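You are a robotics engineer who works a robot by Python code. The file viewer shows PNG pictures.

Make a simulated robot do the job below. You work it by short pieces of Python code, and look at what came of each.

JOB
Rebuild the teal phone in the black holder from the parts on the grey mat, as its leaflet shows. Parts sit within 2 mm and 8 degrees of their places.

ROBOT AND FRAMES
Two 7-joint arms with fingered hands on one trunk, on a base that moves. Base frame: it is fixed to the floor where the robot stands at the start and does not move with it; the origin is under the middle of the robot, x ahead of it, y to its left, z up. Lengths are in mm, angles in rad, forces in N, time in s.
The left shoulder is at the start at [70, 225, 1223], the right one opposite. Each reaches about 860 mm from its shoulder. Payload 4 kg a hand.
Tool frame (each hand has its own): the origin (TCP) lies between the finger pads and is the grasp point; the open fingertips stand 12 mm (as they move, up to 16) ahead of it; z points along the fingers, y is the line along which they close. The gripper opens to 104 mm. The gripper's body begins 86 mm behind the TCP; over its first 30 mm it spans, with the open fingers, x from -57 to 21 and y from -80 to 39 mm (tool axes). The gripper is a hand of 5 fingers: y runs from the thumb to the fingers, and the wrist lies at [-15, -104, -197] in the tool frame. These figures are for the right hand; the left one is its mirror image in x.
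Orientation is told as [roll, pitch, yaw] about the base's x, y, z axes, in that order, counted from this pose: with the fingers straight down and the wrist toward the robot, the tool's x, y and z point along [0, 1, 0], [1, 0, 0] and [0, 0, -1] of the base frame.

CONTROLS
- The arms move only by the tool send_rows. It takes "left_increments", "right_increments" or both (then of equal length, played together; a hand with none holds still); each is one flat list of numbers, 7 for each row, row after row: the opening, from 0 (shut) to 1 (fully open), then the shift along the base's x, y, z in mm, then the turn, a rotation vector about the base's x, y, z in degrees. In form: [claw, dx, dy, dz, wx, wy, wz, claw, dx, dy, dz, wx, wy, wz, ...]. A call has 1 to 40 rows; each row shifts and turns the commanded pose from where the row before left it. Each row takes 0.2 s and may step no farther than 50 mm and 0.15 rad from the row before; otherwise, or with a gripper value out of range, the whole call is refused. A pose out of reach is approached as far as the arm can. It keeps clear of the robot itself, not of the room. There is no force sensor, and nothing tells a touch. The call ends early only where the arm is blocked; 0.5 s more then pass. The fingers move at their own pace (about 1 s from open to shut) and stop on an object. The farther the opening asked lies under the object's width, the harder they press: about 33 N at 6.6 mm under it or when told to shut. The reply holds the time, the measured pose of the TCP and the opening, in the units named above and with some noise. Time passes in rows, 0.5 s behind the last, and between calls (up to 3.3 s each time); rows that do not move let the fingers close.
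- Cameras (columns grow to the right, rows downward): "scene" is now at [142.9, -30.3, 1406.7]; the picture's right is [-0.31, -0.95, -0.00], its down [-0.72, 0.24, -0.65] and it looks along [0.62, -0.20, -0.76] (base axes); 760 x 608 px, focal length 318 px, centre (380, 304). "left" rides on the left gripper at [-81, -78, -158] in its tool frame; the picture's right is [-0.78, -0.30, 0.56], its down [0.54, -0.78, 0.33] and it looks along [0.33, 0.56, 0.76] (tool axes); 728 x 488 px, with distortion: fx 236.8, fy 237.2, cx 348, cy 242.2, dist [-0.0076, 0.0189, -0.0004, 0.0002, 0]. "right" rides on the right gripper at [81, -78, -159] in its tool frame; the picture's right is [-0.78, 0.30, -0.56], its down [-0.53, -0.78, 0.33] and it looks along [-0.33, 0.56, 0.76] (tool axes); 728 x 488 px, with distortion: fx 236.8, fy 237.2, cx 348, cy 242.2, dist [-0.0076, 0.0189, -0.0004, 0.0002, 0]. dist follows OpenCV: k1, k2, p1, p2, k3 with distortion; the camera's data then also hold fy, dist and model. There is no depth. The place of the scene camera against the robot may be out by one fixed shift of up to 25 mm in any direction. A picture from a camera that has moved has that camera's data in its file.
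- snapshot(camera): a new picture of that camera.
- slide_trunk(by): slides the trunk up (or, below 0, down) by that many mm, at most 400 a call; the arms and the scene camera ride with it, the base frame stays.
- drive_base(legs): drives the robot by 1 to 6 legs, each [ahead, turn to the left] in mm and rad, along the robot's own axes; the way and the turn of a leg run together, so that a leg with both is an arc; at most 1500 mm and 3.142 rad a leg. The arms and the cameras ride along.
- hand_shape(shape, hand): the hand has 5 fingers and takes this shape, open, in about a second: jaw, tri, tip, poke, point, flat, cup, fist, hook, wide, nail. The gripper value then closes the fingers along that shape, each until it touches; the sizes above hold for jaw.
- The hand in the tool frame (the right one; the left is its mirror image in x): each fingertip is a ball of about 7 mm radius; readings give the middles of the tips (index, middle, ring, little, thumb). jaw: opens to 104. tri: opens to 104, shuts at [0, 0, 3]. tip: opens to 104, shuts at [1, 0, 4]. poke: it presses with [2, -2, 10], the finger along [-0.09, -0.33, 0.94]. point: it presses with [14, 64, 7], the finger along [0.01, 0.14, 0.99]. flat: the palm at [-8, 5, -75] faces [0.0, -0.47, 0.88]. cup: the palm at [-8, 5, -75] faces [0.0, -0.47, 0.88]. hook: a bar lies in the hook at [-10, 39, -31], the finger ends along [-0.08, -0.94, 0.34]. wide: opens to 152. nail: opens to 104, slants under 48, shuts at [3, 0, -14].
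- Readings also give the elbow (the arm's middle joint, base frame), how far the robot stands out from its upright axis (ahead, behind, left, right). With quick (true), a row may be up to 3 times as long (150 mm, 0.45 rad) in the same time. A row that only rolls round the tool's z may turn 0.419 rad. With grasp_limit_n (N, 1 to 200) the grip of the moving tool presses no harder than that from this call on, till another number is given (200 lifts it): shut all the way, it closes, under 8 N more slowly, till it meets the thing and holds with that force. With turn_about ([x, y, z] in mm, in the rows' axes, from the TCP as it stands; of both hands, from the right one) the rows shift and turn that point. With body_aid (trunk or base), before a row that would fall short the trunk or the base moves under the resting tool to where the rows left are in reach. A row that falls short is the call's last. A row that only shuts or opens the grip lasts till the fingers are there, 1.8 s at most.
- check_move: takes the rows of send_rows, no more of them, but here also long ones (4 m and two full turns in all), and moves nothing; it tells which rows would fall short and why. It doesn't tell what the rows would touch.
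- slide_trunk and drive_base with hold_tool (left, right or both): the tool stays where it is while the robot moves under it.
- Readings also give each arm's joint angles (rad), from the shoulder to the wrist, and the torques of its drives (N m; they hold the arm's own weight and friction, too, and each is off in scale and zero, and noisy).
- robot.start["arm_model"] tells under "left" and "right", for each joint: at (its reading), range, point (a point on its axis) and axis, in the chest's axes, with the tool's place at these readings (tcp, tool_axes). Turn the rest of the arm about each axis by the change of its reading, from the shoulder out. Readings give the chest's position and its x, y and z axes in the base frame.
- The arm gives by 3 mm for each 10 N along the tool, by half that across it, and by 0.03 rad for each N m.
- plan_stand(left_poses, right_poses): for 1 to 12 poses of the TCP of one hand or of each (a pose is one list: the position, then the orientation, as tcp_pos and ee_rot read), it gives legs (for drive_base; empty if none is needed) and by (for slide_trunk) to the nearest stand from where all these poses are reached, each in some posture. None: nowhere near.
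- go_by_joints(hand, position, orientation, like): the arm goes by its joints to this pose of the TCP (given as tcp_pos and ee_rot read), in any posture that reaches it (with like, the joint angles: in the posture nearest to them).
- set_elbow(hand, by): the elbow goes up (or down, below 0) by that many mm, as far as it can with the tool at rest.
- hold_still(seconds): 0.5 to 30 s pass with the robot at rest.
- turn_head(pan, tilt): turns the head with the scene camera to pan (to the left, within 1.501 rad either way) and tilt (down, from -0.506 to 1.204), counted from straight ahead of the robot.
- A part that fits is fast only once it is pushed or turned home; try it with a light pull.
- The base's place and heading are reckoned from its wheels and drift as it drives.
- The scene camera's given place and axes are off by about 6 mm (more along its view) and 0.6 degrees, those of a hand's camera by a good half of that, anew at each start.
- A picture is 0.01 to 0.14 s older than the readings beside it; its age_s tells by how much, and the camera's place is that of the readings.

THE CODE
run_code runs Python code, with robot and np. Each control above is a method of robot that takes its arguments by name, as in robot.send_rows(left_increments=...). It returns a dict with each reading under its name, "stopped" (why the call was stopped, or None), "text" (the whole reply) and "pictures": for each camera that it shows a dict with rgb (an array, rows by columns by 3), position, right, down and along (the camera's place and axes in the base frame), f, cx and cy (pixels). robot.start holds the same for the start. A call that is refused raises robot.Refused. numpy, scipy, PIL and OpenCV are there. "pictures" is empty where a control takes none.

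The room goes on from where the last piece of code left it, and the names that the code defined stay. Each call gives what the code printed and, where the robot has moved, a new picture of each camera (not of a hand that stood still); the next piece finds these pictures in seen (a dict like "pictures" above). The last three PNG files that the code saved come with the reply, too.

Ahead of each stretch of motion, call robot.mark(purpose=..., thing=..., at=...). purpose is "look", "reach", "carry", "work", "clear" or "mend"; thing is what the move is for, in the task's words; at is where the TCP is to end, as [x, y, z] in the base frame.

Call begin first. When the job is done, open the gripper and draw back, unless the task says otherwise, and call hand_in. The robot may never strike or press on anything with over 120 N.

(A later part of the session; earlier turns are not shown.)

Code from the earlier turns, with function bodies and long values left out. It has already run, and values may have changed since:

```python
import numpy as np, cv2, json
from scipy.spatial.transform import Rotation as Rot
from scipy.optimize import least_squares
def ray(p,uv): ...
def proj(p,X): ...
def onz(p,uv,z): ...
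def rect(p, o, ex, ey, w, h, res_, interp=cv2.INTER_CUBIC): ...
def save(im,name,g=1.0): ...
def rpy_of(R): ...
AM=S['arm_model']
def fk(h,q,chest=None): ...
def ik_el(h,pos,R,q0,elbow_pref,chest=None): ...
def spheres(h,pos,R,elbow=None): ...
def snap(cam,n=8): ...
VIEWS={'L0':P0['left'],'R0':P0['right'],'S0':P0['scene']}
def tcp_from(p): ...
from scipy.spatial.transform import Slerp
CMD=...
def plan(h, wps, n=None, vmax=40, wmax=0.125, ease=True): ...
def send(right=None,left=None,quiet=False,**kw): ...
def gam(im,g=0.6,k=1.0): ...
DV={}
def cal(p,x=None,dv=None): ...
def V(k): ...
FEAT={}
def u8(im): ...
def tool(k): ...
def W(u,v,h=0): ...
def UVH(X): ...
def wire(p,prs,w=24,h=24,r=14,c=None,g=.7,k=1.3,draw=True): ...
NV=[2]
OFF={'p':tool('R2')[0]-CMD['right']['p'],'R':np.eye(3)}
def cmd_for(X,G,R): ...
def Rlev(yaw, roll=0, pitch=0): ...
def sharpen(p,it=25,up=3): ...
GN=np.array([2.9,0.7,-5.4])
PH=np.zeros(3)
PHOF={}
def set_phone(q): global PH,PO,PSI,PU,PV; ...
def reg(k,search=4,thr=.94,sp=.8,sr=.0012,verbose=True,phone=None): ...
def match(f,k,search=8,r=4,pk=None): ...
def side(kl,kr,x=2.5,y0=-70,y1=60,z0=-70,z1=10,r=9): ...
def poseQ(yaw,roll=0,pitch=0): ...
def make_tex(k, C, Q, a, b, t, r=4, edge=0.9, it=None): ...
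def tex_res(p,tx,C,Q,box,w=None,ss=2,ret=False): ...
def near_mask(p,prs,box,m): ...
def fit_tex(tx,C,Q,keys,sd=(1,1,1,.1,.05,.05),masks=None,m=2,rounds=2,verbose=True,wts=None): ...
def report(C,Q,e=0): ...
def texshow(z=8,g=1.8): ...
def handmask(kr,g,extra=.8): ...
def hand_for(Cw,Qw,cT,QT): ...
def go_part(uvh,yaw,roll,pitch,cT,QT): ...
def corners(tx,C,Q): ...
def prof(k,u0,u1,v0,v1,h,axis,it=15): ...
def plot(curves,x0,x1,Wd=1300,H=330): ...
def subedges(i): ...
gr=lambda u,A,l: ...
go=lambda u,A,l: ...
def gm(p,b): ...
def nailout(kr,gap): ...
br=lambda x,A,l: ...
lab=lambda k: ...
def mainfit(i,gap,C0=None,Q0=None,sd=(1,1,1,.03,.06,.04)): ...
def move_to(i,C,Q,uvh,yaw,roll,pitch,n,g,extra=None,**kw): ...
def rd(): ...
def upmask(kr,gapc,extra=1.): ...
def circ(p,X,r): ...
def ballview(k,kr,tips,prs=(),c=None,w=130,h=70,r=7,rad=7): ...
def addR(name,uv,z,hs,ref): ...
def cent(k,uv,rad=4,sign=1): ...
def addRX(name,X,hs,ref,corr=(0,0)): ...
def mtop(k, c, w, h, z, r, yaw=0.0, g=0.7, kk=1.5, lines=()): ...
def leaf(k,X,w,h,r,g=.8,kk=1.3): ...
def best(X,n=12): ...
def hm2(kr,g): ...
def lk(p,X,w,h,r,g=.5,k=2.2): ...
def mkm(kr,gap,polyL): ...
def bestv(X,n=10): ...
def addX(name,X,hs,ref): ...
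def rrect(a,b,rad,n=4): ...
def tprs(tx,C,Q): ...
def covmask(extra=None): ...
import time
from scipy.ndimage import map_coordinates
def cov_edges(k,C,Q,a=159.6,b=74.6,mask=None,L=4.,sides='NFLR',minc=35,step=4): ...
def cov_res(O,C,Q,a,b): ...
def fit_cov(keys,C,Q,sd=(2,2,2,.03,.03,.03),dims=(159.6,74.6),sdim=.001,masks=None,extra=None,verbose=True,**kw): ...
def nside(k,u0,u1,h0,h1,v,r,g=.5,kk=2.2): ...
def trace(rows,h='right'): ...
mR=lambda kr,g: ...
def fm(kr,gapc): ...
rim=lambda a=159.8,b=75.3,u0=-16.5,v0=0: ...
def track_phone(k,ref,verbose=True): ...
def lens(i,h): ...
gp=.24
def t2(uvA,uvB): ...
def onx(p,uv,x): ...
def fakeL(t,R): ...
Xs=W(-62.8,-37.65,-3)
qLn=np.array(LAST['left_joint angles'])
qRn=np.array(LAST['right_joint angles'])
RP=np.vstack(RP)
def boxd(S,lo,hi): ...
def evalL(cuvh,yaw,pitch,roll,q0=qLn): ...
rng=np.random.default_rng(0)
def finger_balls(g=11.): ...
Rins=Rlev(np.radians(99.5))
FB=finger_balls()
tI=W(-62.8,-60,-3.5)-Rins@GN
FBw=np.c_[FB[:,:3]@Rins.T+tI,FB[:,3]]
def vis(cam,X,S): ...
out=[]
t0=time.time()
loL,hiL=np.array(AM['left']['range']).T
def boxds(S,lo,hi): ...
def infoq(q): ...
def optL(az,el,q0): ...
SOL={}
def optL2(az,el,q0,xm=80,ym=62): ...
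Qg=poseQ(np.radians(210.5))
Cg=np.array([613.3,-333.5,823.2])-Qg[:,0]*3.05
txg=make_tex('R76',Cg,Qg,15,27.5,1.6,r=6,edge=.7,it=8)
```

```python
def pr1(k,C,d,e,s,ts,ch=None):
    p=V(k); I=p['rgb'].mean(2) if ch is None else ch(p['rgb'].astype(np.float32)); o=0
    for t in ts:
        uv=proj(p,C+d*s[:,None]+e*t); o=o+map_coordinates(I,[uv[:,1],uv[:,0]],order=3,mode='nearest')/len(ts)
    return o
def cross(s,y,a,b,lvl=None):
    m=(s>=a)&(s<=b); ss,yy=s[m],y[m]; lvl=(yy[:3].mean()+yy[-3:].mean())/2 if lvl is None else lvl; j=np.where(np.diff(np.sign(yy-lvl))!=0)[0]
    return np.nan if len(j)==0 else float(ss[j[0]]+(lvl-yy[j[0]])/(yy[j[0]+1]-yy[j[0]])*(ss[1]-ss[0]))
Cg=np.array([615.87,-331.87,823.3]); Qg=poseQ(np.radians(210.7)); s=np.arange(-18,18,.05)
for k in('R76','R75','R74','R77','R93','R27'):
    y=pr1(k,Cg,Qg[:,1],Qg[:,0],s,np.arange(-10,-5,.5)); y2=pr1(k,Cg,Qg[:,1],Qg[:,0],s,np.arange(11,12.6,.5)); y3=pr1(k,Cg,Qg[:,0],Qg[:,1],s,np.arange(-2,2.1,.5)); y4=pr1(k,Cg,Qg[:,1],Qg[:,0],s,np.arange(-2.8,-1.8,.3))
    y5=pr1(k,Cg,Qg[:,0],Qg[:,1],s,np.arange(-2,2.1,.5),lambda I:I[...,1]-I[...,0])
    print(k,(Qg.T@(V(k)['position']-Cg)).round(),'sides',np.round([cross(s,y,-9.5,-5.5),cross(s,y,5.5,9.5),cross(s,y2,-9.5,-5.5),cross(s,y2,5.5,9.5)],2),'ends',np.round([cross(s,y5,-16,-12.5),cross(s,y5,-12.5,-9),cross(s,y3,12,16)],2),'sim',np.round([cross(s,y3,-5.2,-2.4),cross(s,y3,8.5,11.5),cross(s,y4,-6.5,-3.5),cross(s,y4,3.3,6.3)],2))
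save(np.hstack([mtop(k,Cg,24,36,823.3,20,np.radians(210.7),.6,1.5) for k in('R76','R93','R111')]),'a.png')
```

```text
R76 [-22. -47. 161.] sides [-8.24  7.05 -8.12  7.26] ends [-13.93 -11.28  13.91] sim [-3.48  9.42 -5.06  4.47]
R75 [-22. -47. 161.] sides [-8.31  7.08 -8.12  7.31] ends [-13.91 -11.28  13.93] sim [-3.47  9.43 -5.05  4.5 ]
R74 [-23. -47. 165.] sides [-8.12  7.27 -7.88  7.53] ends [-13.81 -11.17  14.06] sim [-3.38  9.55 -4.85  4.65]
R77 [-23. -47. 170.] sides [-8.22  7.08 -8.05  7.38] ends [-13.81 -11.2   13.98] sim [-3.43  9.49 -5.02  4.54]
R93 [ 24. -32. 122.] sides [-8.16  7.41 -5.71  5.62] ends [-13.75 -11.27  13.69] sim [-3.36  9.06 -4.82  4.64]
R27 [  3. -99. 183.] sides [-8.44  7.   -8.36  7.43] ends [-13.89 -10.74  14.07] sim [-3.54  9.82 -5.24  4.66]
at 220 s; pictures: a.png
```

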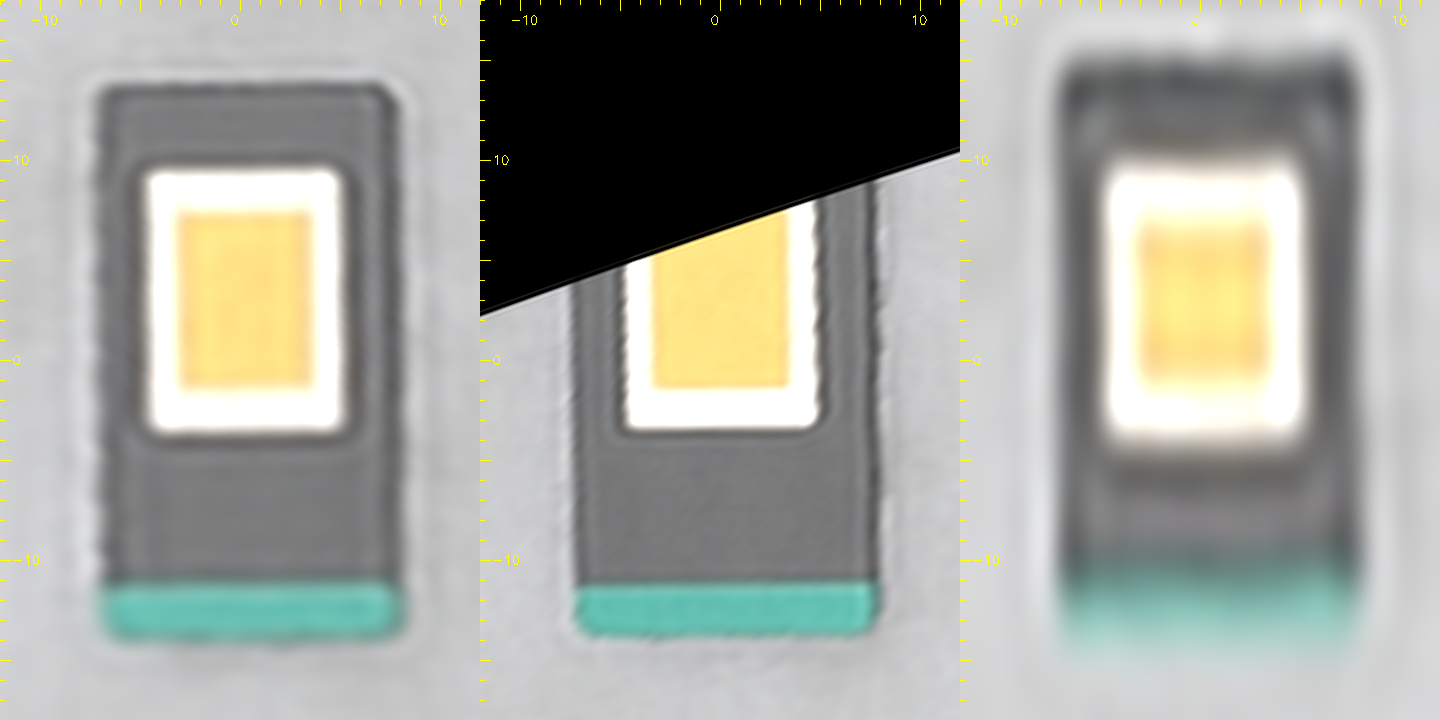

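```python
Cg=np.array([615.87,-331.87,823.2])+Qg[:,1]*-.2; Qg=poseQ(np.radians(211.0))
txg=make_tex('R76',Cg,Qg,15,27.6,1.55,r=6,edge=.8,it=8)
Xp=Cg-Qg[:,0]*8.5
def mt(k,z): return mtop(k,Xp,130,110,z,5.4,np.radians(31),.7,1.4)
save(np.vstack([np.hstack([mt('R76',829.7),mt('R91',829.7)]),np.hstack([mt('R106',829.7),mt('L123',829.7)])]),'a.png')
save(np.hstack([side('L127','R127',x=2.2,y0=-60,y1=50,z0=-50,z1=5,r=8)]),'b.png')
```

```text
cam in tool [ 319.  113. -241.]
at 220 s; pictures: a.png, b.png
```

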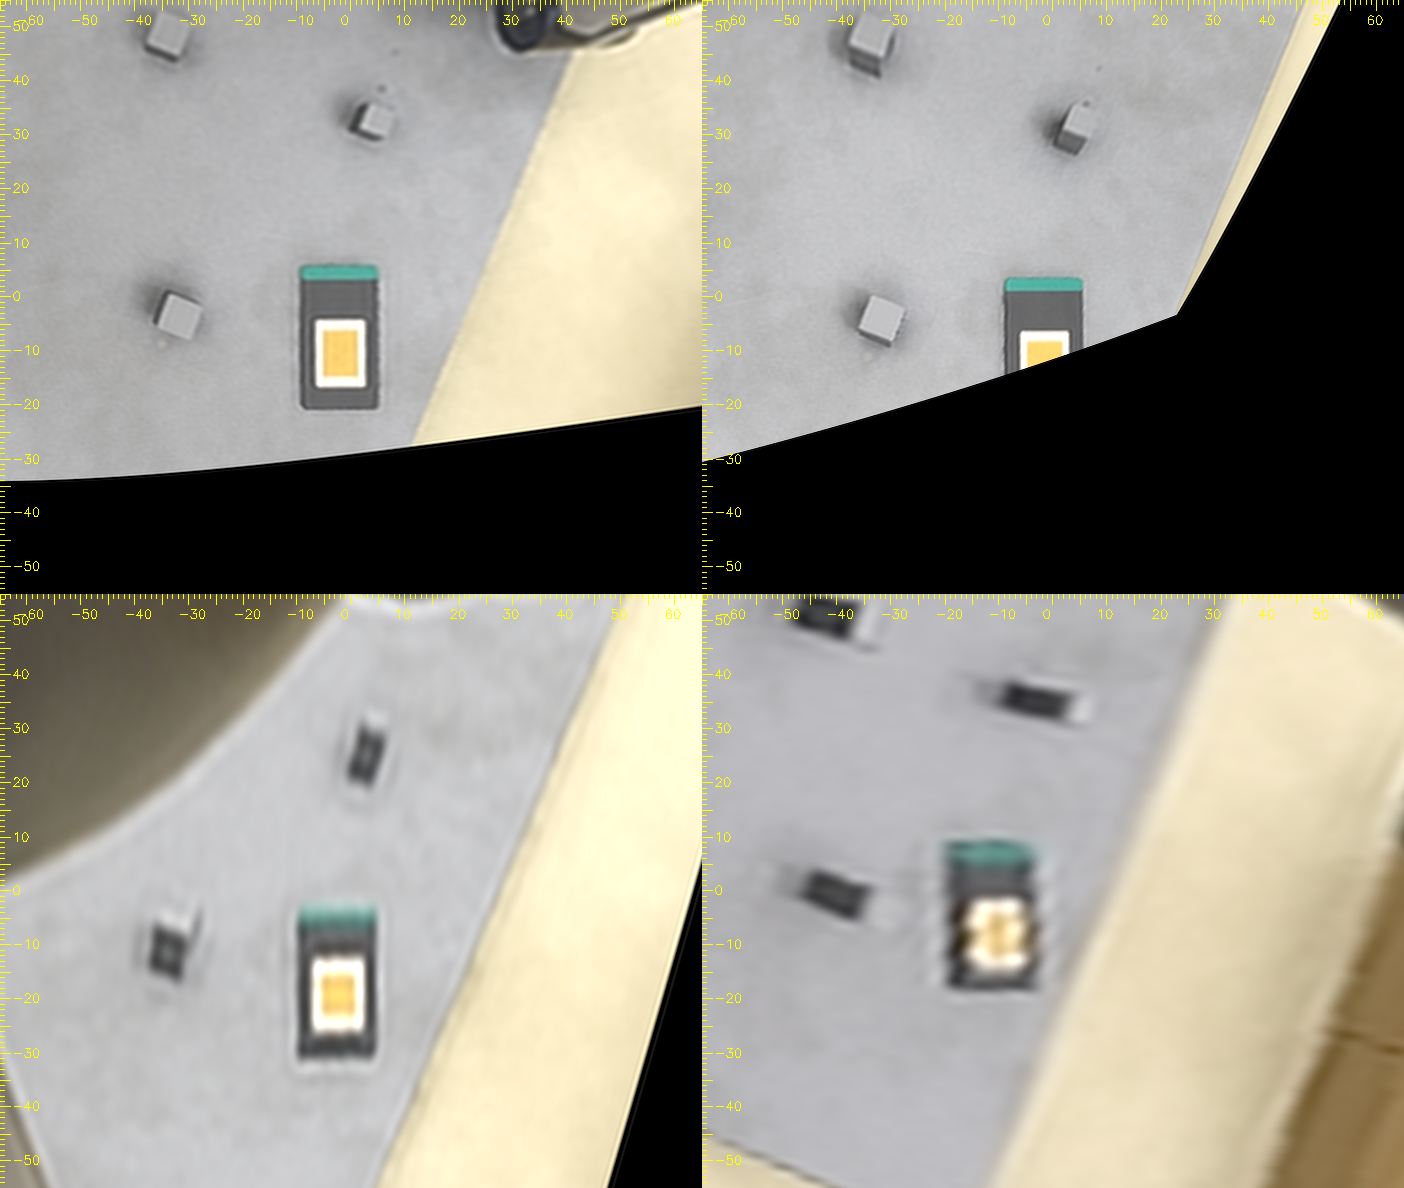

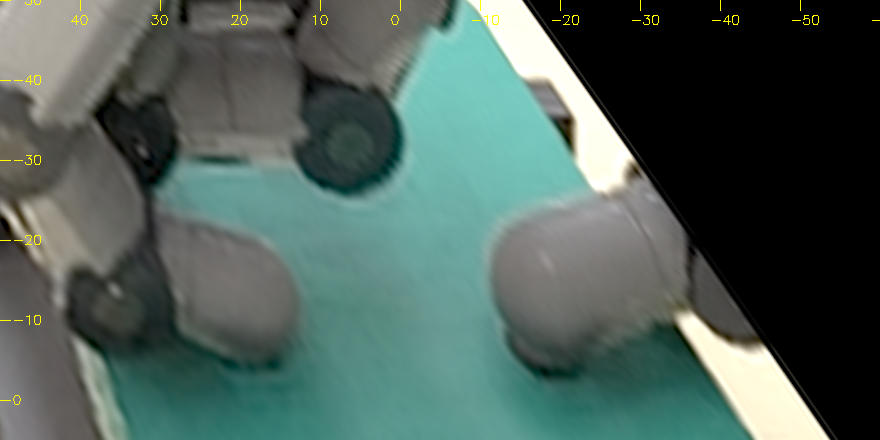

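```python
qO=SOL[(100,70,18)]*.5+SOL[(100,70,15)]*.5; oO=infoq(qO); tO,RO=oO['t'],oO['R']; print(oO['c'].round(),proj(oO['p'],Xs),tO.round(),oO['dT'].min())
cL=CMD['left']; slL=Slerp([0,1],Rot.from_matrix(np.array([cL['R'],RO])))
wl=[(np.array([500,55,925.]),slL(.15).as_matrix(),0.),(np.array([330,-5,915.]),slL(.5).as_matrix(),0.),(np.array([248,-100,840.]),slL(.85).as_matrix(),0.),(np.array([245,-185,745.]),RO,0.),(tO,RO,0.)]
N=20; rowsL=plan('left',wl,n=N)
Xp=Cg-Qg[:,0]*9.3; Rg=Rlev(np.radians(-66.5)); gg=.185
OFF['p']=np.array([-0.3,-0.3,-0.8]); pg=cmd_for(np.r_[Xp[:2],821.55+7]+Qg[:,1]*1.7,GN,Rg); c=CMD['right']['p']; slR=Slerp([0,1],Rot.from_matrix(np.array([CMD['right']['R'],Rg])))
rowsR=plan('right',[(c+[0,0,16],None,gp),(c+[25,-14,36],slR(.15).as_matrix(),gp),(pg+[-35,20,36],slR(.85).as_matrix(),gg),(pg+[-2,1,12],Rg,gg),(pg,Rg,gg)],n=N)
print(np.linalg.norm(rowsL[:,1:4],axis=1).max(),np.linalg.norm(rowsL[:,4:],axis=1).max(),np.linalg.norm(rowsR[:,1:4],axis=1).max(),np.linalg.norm(rowsR[:,4:],axis=1).max())
q=qLn.copy(); qr=qRn.copy()
for (p,R,_),(pr_,Rr_,_) in zip(trace(rowsL,'left'),trace(rowsR,'right')):
    q,e=ik_el('left',p,R,q,fk('left',q)[2][3]); qr,er=ik_el('right',pr_,Rr_,qr,fk('right',qr)[2][3]); o=infoq(q); Sr=spheres('right',pr_,Rr_,fk('right',qr)[2][3]); Sl=spheres('left',p,R,o['P'][3])
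    print(p.round(),q.round(2),'e %.1f dT %d xb %d'%(e,o['dT'].min(),o['xb'].min()),'| R',pr_.round(),qr.round(2),'d %d'%(np.linalg.norm(Sl[:,None,:3]-Sr[None,:,:3],axis=2)-Sl[:,None,3]-Sr[None,:,3]).min())
print(robot.check_move(left_increments=[float(v) for v in rowsL.ravel()],right_increments=[float(v) for v in rowsR.ravel()])['text'][:700])
```

```text
[ -70. -246.   60.] [[90.68480483 63.36855249]] [ 253. -216.  711.] 21.95618209750424
44.5101042321496 1.6456446361347081 15.921911044157707 6.444358252209895
[580.  73. 907.] [ 0.86  0.55 -0.9   1.53  1.19 -1.08  0.2 ] e 0.0 dT 63 xb 367 | R [ 455. -231.  843.] [ 0.43  1.04 -0.89  2.15  0.47 -1.09  0.9 ] d 244
[564.  70. 913.] [ 0.87  0.59 -0.94  1.61  1.18 -1.07  0.28] e 0.0 dT 68 xb 357 | R [ 455. -231.  851.] [ 0.45  1.05 -0.9   2.16  0.49 -1.1   0.9 ] d 233
[544.  66. 919.] [ 0.88  0.64 -0.98  1.7   1.16 -1.07  0.37] e 0.0 dT 74 xb 345 | R [ 457. -232.  858.] [ 0.49  1.06 -0.93  2.18  0.48 -1.13  0.95] d 217
[519.  60. 924.] [ 0.89  0.68 -1.02  1.81  1.13 -1.06  0.48] e 0.0 dT 79 xb 330 | R [ 463. -235.  865.] [ 0.55  1.06 -0.96  2.18  0.49 -1.17  1.01] d 198
[490.  52. 925.] [ 0.89  0.71 -1.08  1.92  1.08 -1.05  0.6 ] e 0.0 dT 72 xb 313 | R [ 472. -241.  871.] [ 0.62  1.06 -1.01  2.16  0.49 -1.2   1.07] d 180
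[455.  43. 924.] [ 0.9   0.75 -1.14  2.04  1.   -1.06  0.76] e 0.0 dT 55 xb 293 | R [ 482. -246.  872.] [ 0.69  1.05 -1.08  2.13  0.49 -1.23  1.15] d 166
[414.  31. 922.] [ 0.91  0.76 -1.23  2.17  0.9  -1.08  0.93] e 0.0 dT 46 xb 272 | R [ 493. -252.  872.] [ 0.78  1.04 -1.16  2.1   0.48 -1.27  1.27] d 136
[373.  16. 920.] [ 0.93  0.75 -1.32  2.28  0.78 -1.13  1.12] e 0.0 dT 43 xb 254 | R [ 505. -259.  872.] [ 0.87  1.02 -1.25  2.06  0.49 -1.32  1.38] d 121
[337.  -1. 916.] [ 0.95  0.7  -1.42  2.36  0.67 -1.2   1.28] e 0.0 dT 40 xb 233 | R [ 517. -267.  871.] [ 0.95  0.99 -1.32  2.01  0.5  -1.36  1.48] d 126
[307. -22. 907.] [ 0.95  0.61 -1.52  2.4   0.56 -1.28  1.43] e 0.0 dT 45 xb 205 | R [ 530. -275.  869.] [ 1.02  0.96 -1.39  1.95  0.53 -1.4   1.58] d 147
[278. -48. 887.] [ 0.92  0.49 -1.62  2.38  0.43 -1.35  1.56] e 0.0 dT 50 xb 179 | R [ 544. -283.  868.] [ 1.09  0.92 -1.45  1.88  0.56 -1.43  1.67] d 180
[256. -77. 862.] [ 0.85  0.37 -1.68  2.31  0.33 -1.4   1.63] e 0.0 dT 39 xb 160 | R [ 557. -291.  866.] [ 1.14  0.88 -1.51  1.8   0.59 -1.46  1.75] d 195
[ 248. -103.  837.] [ 0.77  0.29 -1.69  2.2   0.27 -1.4   1.63] e 0.0 dT 27 xb 155 | R [ 570. -299.  863.] [ 1.19  0.84 -1.55  1.72  0.64 -1.48  1.83] d 210
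[ 246. -128.  811.] [ 0.68  0.22 -1.67  2.08  0.22 -1.37  1.59] e 0.0 dT 17 xb 155 | R [ 582. -306.  861.] [ 1.23  0.8  -1.59  1.64  0.68 -1.5   1.89] d 222
[ 246. -151.  784.] [ 0.59  0.16 -1.64  1.96  0.17 -1.33  1.54] e 0.0 dT 18 xb 155 | R [ 594. -313.  858.] [ 1.25  0.76 -1.61  1.55  0.71 -1.51  1.93] d 230
[ 245. -171.  760.] [ 0.51  0.11 -1.6   1.84  0.12 -1.28  1.49] e 0.0 dT 22 xb 156 | R [ 606. -320.  851.] [ 1.25  0.73 -1.62  1.46  0.73 -1.5   1.95] d 233
[ 245. -188.  742.] [ 0.44  0.06 -1.56  1.74  0.08 -1.24  1.44] e 0.0 dT 24 xb 157 | R [ 615. -325.  844.] [ 1.24  0.69 -1.62  1.39  0.74 -1.49  1.96] d 229
[ 247. -200.  728.] [ 0.4   0.03 -1.53  1.66  0.05 -1.2   1.39] e 0.0 dT 24 xb 153 | R [ 620. -327.  837.] [ 1.23  0.66 -1.61  1.33  0.75 -1.49  1.98] d 226
[ 250. -209.  718.] [ 0.37 -0.01 -1.5   1.6   0.03 -1.16  1.36] e 0.0 dT 23 xb 150 | R [ 621. -328.  830.] [ 1.21  0.65 -1.6   1.3   0.74 -1.48  1.98] d 221
[ 253. -216.  711.] [ 0.36 -0.03 -1.49  1.55  0.03 -1.14  1.35] e 0.0 dT 21 xb 149 | R [ 622. -329.  824.] [ 1.2   0.65 -1.59  1.29  0.72 -1.48  1.97] d 217
every row is in reach
left fingertips at the last pose, as now bent (base frame): [[250.0, -223.0, 712.0], [256.0, -209.0, 706.0], [263.0, -193.0, 702.0], [273.0, -177.0, 707.0], [261.0, -219.0, 714.0]]
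right fingertips at the last pose, as now bent (base frame): [[631.0, -346.0, 839.0], [612.0, -330.0, 872.0], [596.0, -333.0, 880.0], [586.0, -337.0, 886.0], [616.0, -311.0, 840.0]]
at 220 s; pictures: scene
```

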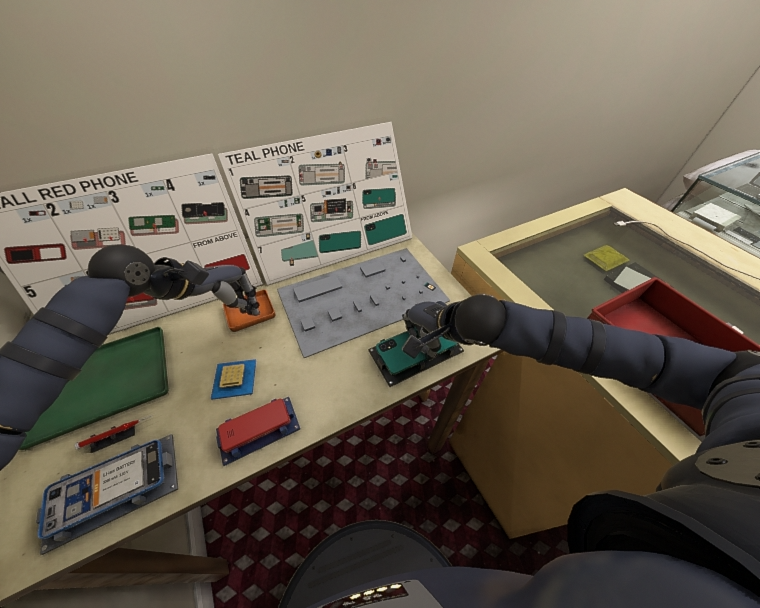

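```python
wl[2]=(np.array([238,-104,845.]),wl[2][1],0.); wl[3]=(np.array([239,-185,748.]),RO,0.)
rowsL=plan('left',wl,n=N); print(np.linalg.norm(rowsL[:,1:4],axis=1).max())
print(robot.check_move(left_increments=[float(v) for v in rowsL.ravel()],right_increments=[float(v) for v in rowsR.ravel()])['text'][:60])
robot.mark(purpose='reach', thing='SIM tray', at=[float(x) for x in pg])
r=send(right=rowsR,left=rowsL)
NV[0]+=1; i=NV[0]; VIEWS['L%d'%i]=snap('left',24); VIEWS['R%d'%i]=snap('right',12); VIEWS['R%d'%i]['cmd']=dict(CMD['right']); PHOF['L%d'%i]=PH.copy(); print(i, r['chest position'] if 'chest position' in r else '')
save(u8(gam(VIEWS['L%d'%i]['rgb'],.7,1.3)),'a.png')
save(cv2.resize(u8(gam(VIEWS['L%d'%i]['rgb'][0:200,0:330],.6,1.6)),None,fx=4,fy=4,interpolation=cv2.INTER_CUBIC),'b.png')
```

```text
46.75198284767331
every row is in reach
left fingertips at the last pose, as n
t 224.4 stopped None
right [623.1, -331.7, 823.1] [0.004, 0.003, -1.153] gap 19.9 tips [[3.0, 17.4, -13.5], [-9.4, -4.1, -46.4], [-25.5, -7.2, -56.1], [-35.5, -8.0, -60.8], [2.6, -18.5, -14.6]] q [0.747, 0.494, -0.757, 1.295, 0.159, -1.658, 1.576] tq [9.42, 3.44, 6.82, 7.75, -0.58, -0.21, 0.03]
left [253.7, -217.0, 712.8] [-0.358, 0.178, -0.366] gap 0.0 tips [[-6.6, -0.8, 3.1], [9.0, 2.0, 3.5], [27.2, 3.3, 0.1], [42.4, 6.4, -11.9], [-0.9, 8.9, -3.1]] q [0.33, -0.031, -1.457, 1.553, 0.007, -1.145, 1.311] tq [4.89, -5.91, 0.86, 5.05, -0.32, 0.61, 0.13]
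  cmd right [ 621.98 -328.58  823.95] [ 0.      0.     -1.1606] 0.185 pics []
  cmd left [ 252.69 -215.81  711.23] [-0.3599  0.1832 -0.3649] 0.0 pics []
128 [0.3, 0.4, 1222.4]
at 224 s; pictures: scene, right, left, a.png, b.png
```

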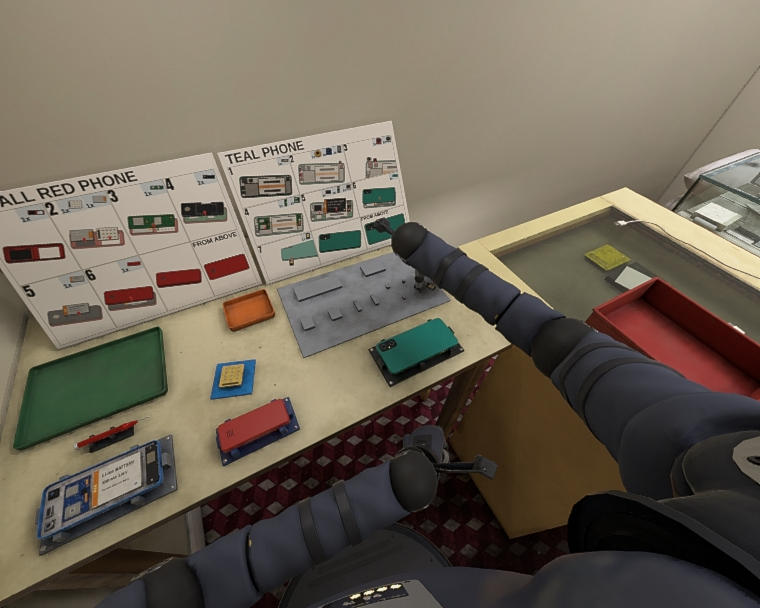

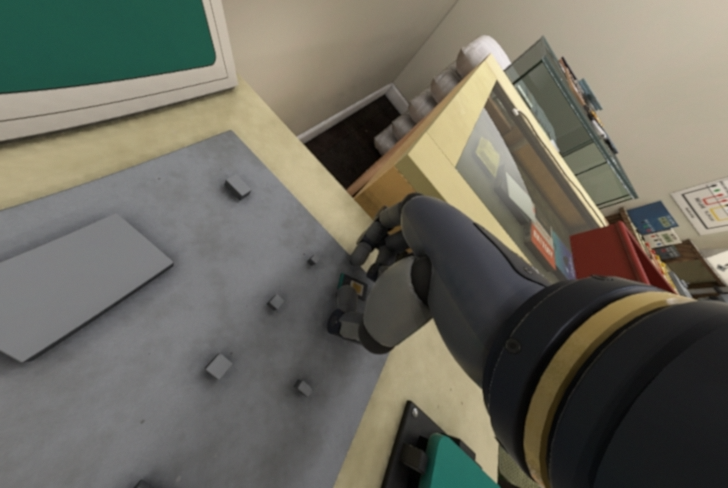

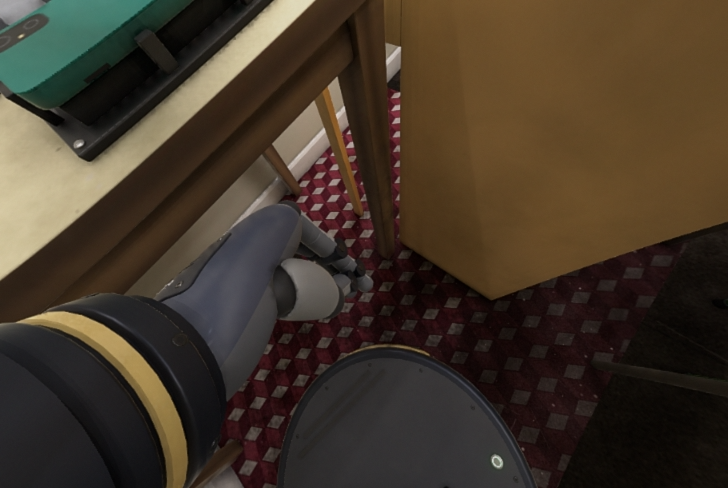

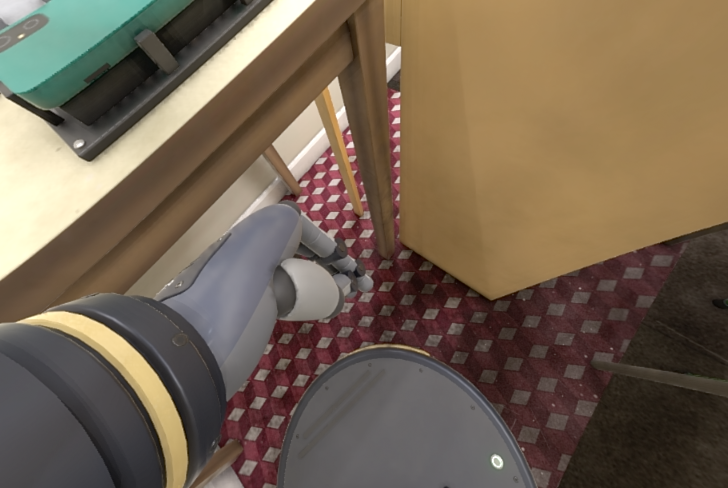

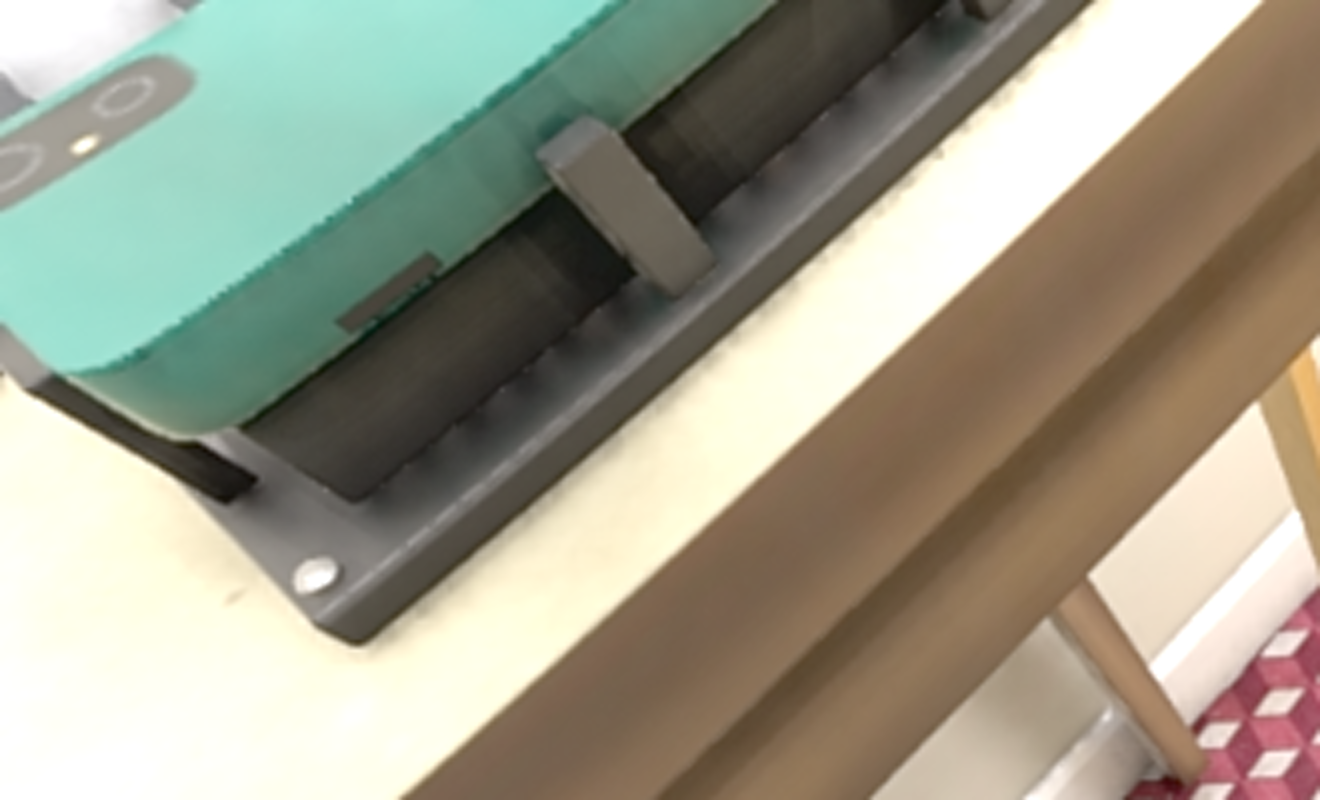

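```python
k='L128'; DV.pop(k,None)
Xfl=W(-72.2,17.8,5.8); 
obs=[(FEAT['hs2_2']['X']+[0,0,.0],cent(k,(79,144),5)),(Xfl,cent(k,(21,36),3)),(FEAT['spot1_2']['X'],cent(k,(58.5,149),3,-1))]
for X,uv in obs: print(UVH(X).round(1),uv.round(2),(proj(V(k),X)[0]-uv).round(2))
print(UVH(onz(V(k),cent(k,(58.5,149),3,-1)[None],820.)), UVH(V(k)['position']))
print(UVH(onz(V('R126'),np.array([cent('R126',(213.5,244),3,-1)]),820.)))
save(np.vstack([nside(k,-102,-20,-24,12,-37.65,16,.6,1.7),]),'a.png')
p=V(k); im=u8(gam(np.clip(rect(p,W(-76,-37.65,7),PU,np.array([0,0,-1.]),26,14,50,cv2.INTER_CUBIC),0,255),.6,2.2)); 
for u in range(-76,-50): cv2.line(im,(int((u+76)*50),0),(int((u+76)*50),8),(255,255,0)); cv2.putText(im,str(u),(int((u+76)*50)-12,22),0,.4,(255,255,0))
for h in range(-7,7): cv2.line(im,(0,int((7-h)*50)),(8,int((7-h)*50)),(255,255,0)); cv2.putText(im,str(h),(10,int((7-h)*50)+4),0,.4,(255,255,0))
save(im,'b.png')
```

```text
[-100.1  -43.1  -16.4] [ 78.88 144.39] [-3.32 -1.74]
[-72.2  17.8   5.8] [20.59 35.82] [-4.26 -2.18]
[-115.4  -14.6  -20.9] [ 58.62 148.43] [-13.12  -2.7 ]
[[-110.98610969  -25.49292013  -20.86271617]] [ -67.4899668  -246.09097979   62.69674125]
[[-111.07438951  -16.71705925  -20.86271617]]
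at 224 s; pictures: a.png, b.png
```

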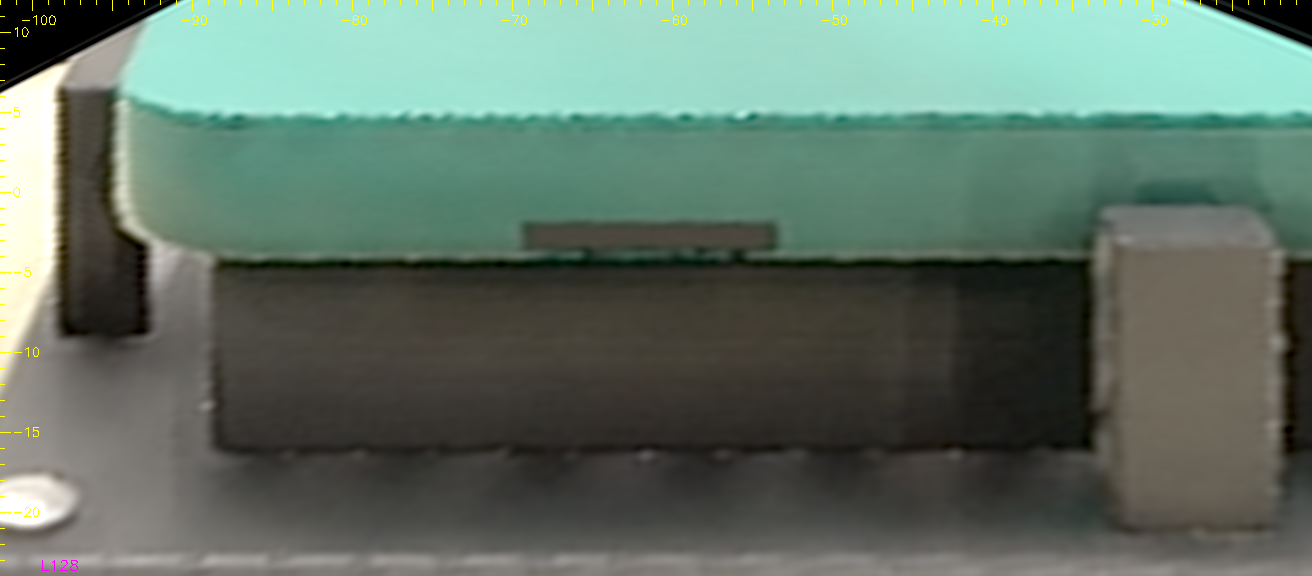

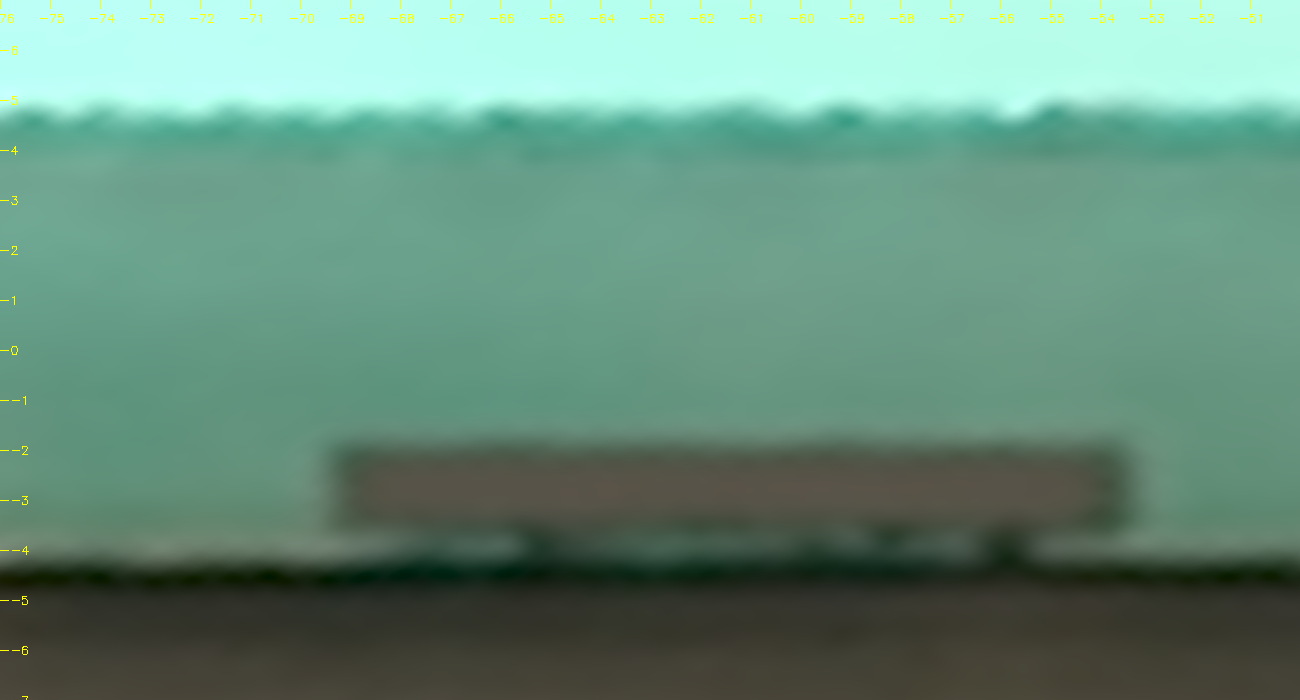

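```python
k='L128'; DV.pop(k,None); p0=V(k)
edge_uv=proj(p0,np.array([W(u,-37.65,4.75) for u in(-85,-60,-35)])); slot_uv=proj(p0,W(-61.4,-37.65,-2.68))[0]
def regL(d):
    p=cal(VIEWS[k],None,d); e=[(proj(p,obs[0][0])[0]-obs[0][1])/1.0,(proj(p,obs[1][0])[0]-obs[1][1])/.8]
    D=ray(p,np.vstack([edge_uv,slot_uv])); o=UVH(p['position']); Du=np.c_[D@PU,D@PV,D[:,2]]; X=o+Du*((-37.65-o[1])/Du[:,1])[:,None]
    return np.r_[np.concatenate(e),(X[:3,2]-5.5)/.3,(X[3,0]+62.8)/.3,d[:3]/1.5,d[3:]/.006]
s_=least_squares(regL,np.zeros(6),x_scale=[1,1,1,.005,.005,.005]); DV[k]=s_.x; DL=s_.x.copy(); print(s_.x.round(4),s_.fun.round(1))
def onwall(p,uv,v=-37.65):
    D=ray(p,np.atleast_2d(uv)); o=UVH(p['position']); Du=np.c_[D@PU,D@PV,D[:,2]]; return o+Du*((v-o[1])/Du[:,1])[:,None]
SL=onwall(V(k),proj(p0,np.array([W(u,-37.65,h) for u,h in((-69.35,-1.8),(-53.45,-1.8),(-53.45,-3.55),(-69.35,-3.55),(-61.4,-4.2),(-61.4,4.75))]))); print(SL.round(2)); SLC=SL[:4].mean(0); print(SLC)
# right picture: register on the risers' tops and the tray
k='R128'; DV.pop(k,None); pT,RT=tool(k); print('raw tool',pT-CMD['right']['p'])
C_,Q_=fit_tex(txg,Cg,Qg,[k],sd=(3,3,.001,.05,.001,.001),masks=hm2(k,19.9))
save(np.hstack([wire(sharpen(V(k),20),tprs(txg,C_,Q_),60,60,11,g=.5,k=2),mtop(k,Xp,130,110,829.7,6,np.radians(31),.55,2)]),'a.png')
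```

```text
[ 8.5200e-01  1.1771e+00 -1.9600e-01  2.1000e-03 -3.0000e-03 -7.0000e-04] [ 0.3 -1.3  0.4 -0.9  0.4  0.2  0.1  1.3  0.6  0.8 -0.1  0.3 -0.5 -0.1]
[[-70.32 -37.65  -0.92]
 [-54.51 -37.65  -0.94]
 [-54.51 -37.65  -2.68]
 [-70.32 -37.65  -2.65]
 [-62.42 -37.65  -3.31]
 [-62.4  -37.65   5.57]]
[-62.41484127 -37.65        -1.79905401]
raw tool [ 0.59729639 -1.25841992  0.38192565]
top centre [ 614.06 -333.7   823.2 ] uvh [112.18 139.67 -17.66] yaw -148.99 (to phone -158.41) left-up -2.5 far-down -0.0 err 2.6
at 224 s; pictures: a.png
```

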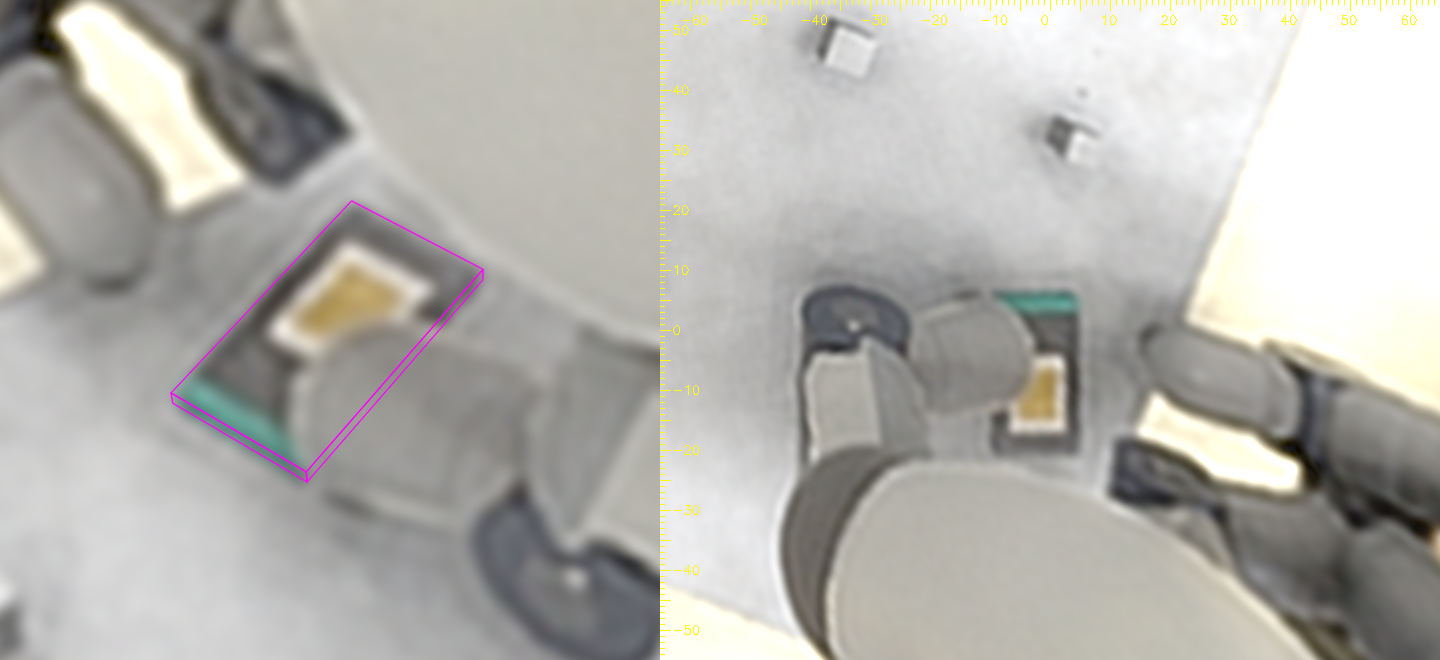

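```python
k='R128'; DV.pop(k,None); p=V(k)
cand={'d1':((158,178),821.5,4),'d2':((141,421),821.5,4),'r1':((238,186),829.7,4.5),'r2':((277,302),829.7,4.5),'r3':((218,366),829.7,6),'r4':((304,388),829.7,4.5),'b1':((169,264),829.7,6),'b2':((115,217),829.7,6),'mc':((231,132),821.4,6)}
for nm,(uv,z,hs) in cand.items():
    X=onz(p,np.array([uv],float),z)[0]+[1.5,1.5,0]; bestm=None
    for ref in('R91','R92','R76','R77','R105','R103','R126','R85','R27'):
        f=dict(ref=ref,X=X,hs=hs,n=np.array([0,0,1.]),obs={ref:proj(V(ref),X)[0],'x':None},q={},static=True,only='right')
        try: m=match(f,k,5)
        except Exception: m=None
        if m is not None and (bestm is None or m[1]>bestm[0]): bestm=(m[1],ref,f,m[2])
    if bestm: print(nm,X.round(1),round(bestm[0],3),bestm[1],bestm[3].round(2)); 
    if bestm and bestm[0]>.85: FEAT['t_'+nm]=bestm[2]
addRX('t_sim',Cg+Qg[:,0]*6.5+Qg[:,1]*-2.5*0,4.5,'R76')
for n_,f in FEAT.items():
    if f['static'] and f.get('only')=='right':
        m=match(f,k,5)
        if m is not None and m[1]>.8: print(n_,round(m[1],2),m[2].round(2))
reg(k,search=5,thr=.87,sp=2,sr=.003); pT,RT=tool(k); print('off',pT-CMD['right']['p'],'pinch in tray',Qg.T@(pT+RT@GN-Cg),np.degrees(rpy_of(RT)))
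C_,Q_=fit_tex(txg,Cg,Qg,[k],sd=(3,3,.001,.05,.001,.001),masks=hm2(k,19.9)); print(Qg.T@(C_-Cg))
```

```text
d1 [ 752.1 -265.6  821.5] 0.976 R126 [-0.07 -2.4 ]
d2 [ 644.9 -196.2  821.5] 0.934 R77 [0.51 1.68]
r1 [ 726.5 -300.7  829.7] 0.994 R126 [ 1.51 -3.73]
r2 [ 647.3 -272.9  829.7] 0.929 R85 [1.07 0.89]
r3 [ 641.5 -228.8  829.7] 0.882 R85 [0.72 1.57]
r4 [ 596.5 -254.   829.7] 0.934 R76 [1.3  2.11]
b1 [ 700.5 -240.6  829.7] 0.944 R105 [-1.07  0.29]
b2 [ 734.  -235.9  829.7] 0.766 R105 [0.6 0.5]
mc [ 771.3 -328.3  821.4] 0.992 R92 [ 0.94 -0.54]
tsAn 0.99 [ 1.99 -1.49]
tsBn 0.97 [ 1.96 -1.74]
t_d1 0.98 [-0.07 -2.4 ]
t_d2 0.93 [0.51 1.68]
t_r1 0.99 [ 1.51 -3.73]
t_r2 0.93 [1.07 0.89]
t_r3 0.88 [0.72 1.57]
t_r4 0.93 [1.3  2.11]
t_b1 0.94 [-1.07  0.29]
t_mc 0.99 [ 0.94 -0.54]
t_sim 0.92 [2.26 2.11]
R128 11 rms 1.51 [('t_d1', [2.1, 2.1]), ('t_r1', [2.1, 4.0]), ('t_r4', [-0.7, -1.0]), ('t_b1', [3.1, -0.9]), ('t_mc', [-1.1, -1.6]), ('t_sim', [-1.7, -1.3])]
off [ 0.67038179 -0.34804907 -0.71132576] pinch in tray [-10.1365386    2.28641585   5.41410899] [ -0.42215881   0.24571984 -66.85394754]
top centre [ 614.31 -331.99  823.2 ] uvh [110.53 140.2  -17.66] yaw -149.00 (to phone -158.42) left-up -2.5 far-down -0.0 err 2.6
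[ 1.39595441e+00 -4.98098693e-01  2.47303469e-05]
at 224 s; pictures: none, as the robot has not moved
```

```python
for n_ in('tsAn','tsBn','t_d1','t_r1','t_b1'): FEAT[n_]['static']=False
reg(k,search=5,thr=.87,sp=2,sr=.008); pT,RT=tool(k); print('off',pT-CMD['right']['p'],'pinch in tray',Qg.T@(pT+RT@GN-Cg),np.degrees(rpy_of(RT)))
C_,Q_=fit_tex(txg,Cg,Qg,[k],sd=(3,3,.001,.05,.001,.001),masks=hm2(k,19.9)); print(Qg.T@(C_-Cg),'pinch in fitted tray',Q_.T@(pT+RT@GN-C_))
save(np.hstack([mtop(k,Xp,130,110,829.7,5.4,np.radians(31),.55,2),mtop('R76',Xp,130,110,829.7,5.4,np.radians(31),.7,1.4)]),'a.png')
```

```text
R128 6 rms 0.32 [('t_sim', [-0.2, -0.9])]
off [ 1.31502527 -0.42575395 -1.99528507] pinch in tray [-10.55315093   2.66963608   4.18242934] [  0.64692793   0.37397418 -66.56086735]
top centre [ 615.49 -331.03  823.2 ] uvh [109.78 141.51 -17.66] yaw -149.00 (to phone -158.42) left-up -2.7 far-down 0.0 err 2.5
[-1.07445520e-01 -7.12880927e-01 -9.45291254e-06] pinch in fitted tray [-10.44634938   3.18103368   4.33610269]
at 224 s; pictures: a.png
```

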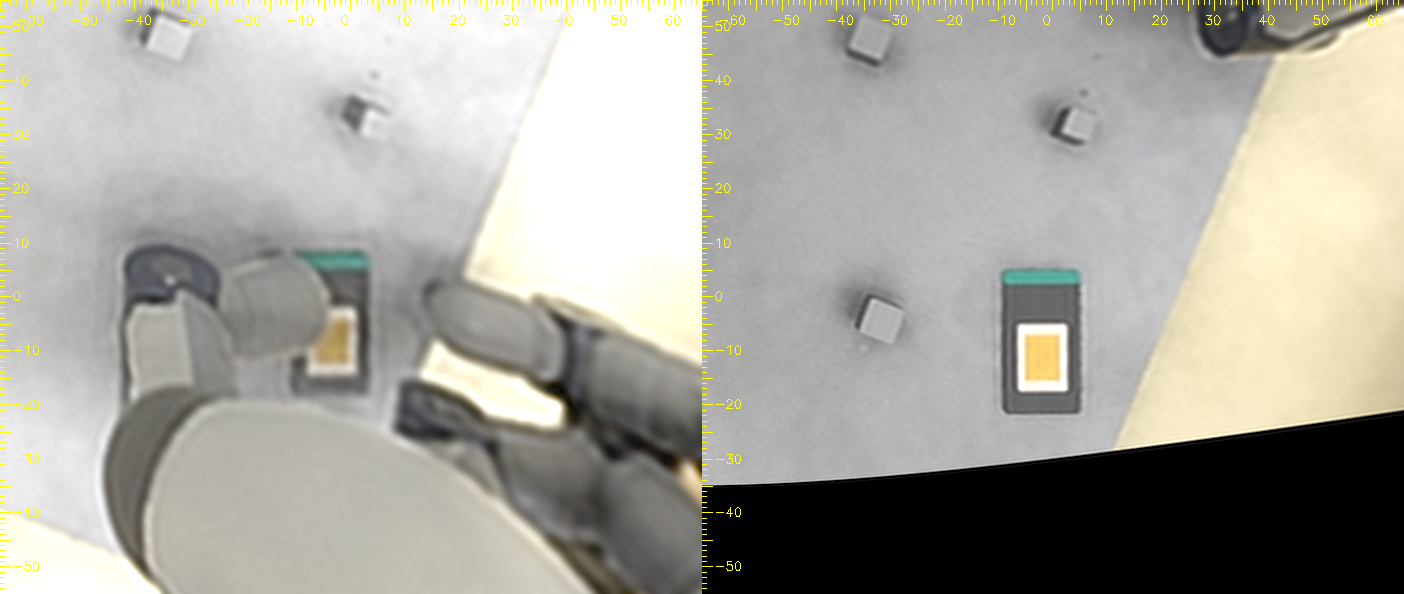

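```python
def rawoff(k):
    t,R=tcp_from(VIEWS[k]); return t-VIEWS[k]['cmd']['p']
def shotR(n=12,**kw):
    NV[0]+=1; i=NV[0]; k='R%d'%i; VIEWS[k]=snap('right',n); VIEWS[k]['cmd']=dict(CMD['right']); PHOF['L%d'%i]=PH.copy()
    reg(k,**kw); t,R=tool(k); OFF['p']=t-CMD['right']['p']; OFF['R']=R@CMD['right']['R'].T; print('shot',i,'off',OFF['p'].round(2),'raw off',rawoff(k).round(2),'rpy',np.degrees(rpy_of(R)).round(2)); return i
for n_ in('t_d2','t_r2','t_r3','t_r4','t_mc'):
    f=FEAT[n_]; FEAT[n_]=dict(f,ref='R128',obs={'R128':proj(V('R128'),f['X'])[0],'x':None})
FEAT['t_sim']['static']=False
for nm,uv,z,hs in(('t_d1',(158,178),821.5,4),('t_r1',(238,186),829.7,6),('t_b1',(169,264),829.7,6),('t_hs',(415,410),824.5,5)): addRX(nm,onz(V('R128'),np.array([uv],float),z)[0],hs,'R128')
print(rawoff('R128'))
d=Qg[:,0]*0.8+Qg[:,1]*-0.9+[0,0,-6.6]
r=send(right=plan('right',[(CMD['right']['p']+d,None,gg)],n=4))
i=shotR(16,search=5,thr=.87,sp=2,sr=.008); k='R%d'%i; pT,RT=tool(k)
C_,Q_=fit_tex(txg,Cg,Qg,[k],sd=(3,3,.001,.05,.001,.001),masks=hm2(k,19.9)); print(Qg.T@(C_-Cg),'pinch in fitted tray',Q_.T@(pT+RT@GN-C_))
save(np.hstack([wire(sharpen(V(k),20),tprs(txg,C_,Q_)+nailout(k,19.9),60,60,11,g=.5,k=2),wire(sharpen(V('R128'),20),tprs(txg,C_,Q_),60,60,11,g=.5,k=2)]),'a.png')
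```

```text
[ 0.59729639 -1.25841992  0.38192565]
t 225.2 stopped None
right [620.7, -329.5, 821.2] [0.006, 0.003, -1.153] gap 19.8 tips [[3.0, 17.4, -13.5], [-9.4, -4.1, -46.4], [-25.5, -7.2, -56.1], [-35.5, -8.0, -60.8], [3.2, -17.5, -14.5]] q [0.742, 0.49, -0.757, 1.292, 0.155, -1.649, 1.58] tq [7.71, 2.44, 5.0, 4.94, -0.24, -0.22, -0.05]
  cmd right [ 620.83 -328.22  817.35] [ 0.      0.     -1.1606] 0.185 pics []
R129 9 rms 0.13 []
shot 129 off [1.54 0.24 1.76] raw off [ 1.36 -0.49  3.06] rpy [  0.79   0.4  -66.58]
top centre [ 615.44 -331.01  823.2 ] uvh [109.75 141.47 -17.66] yaw -148.99 (to phone -158.41) left-up -1.0 far-down -0.0 err 2.8
[-7.59342146e-02 -7.56825162e-01  1.63232646e-05] pinch in fitted tray [-10.19684527   2.04733468   1.37993896]
at 225 s; pictures: scene, right, a.png
```

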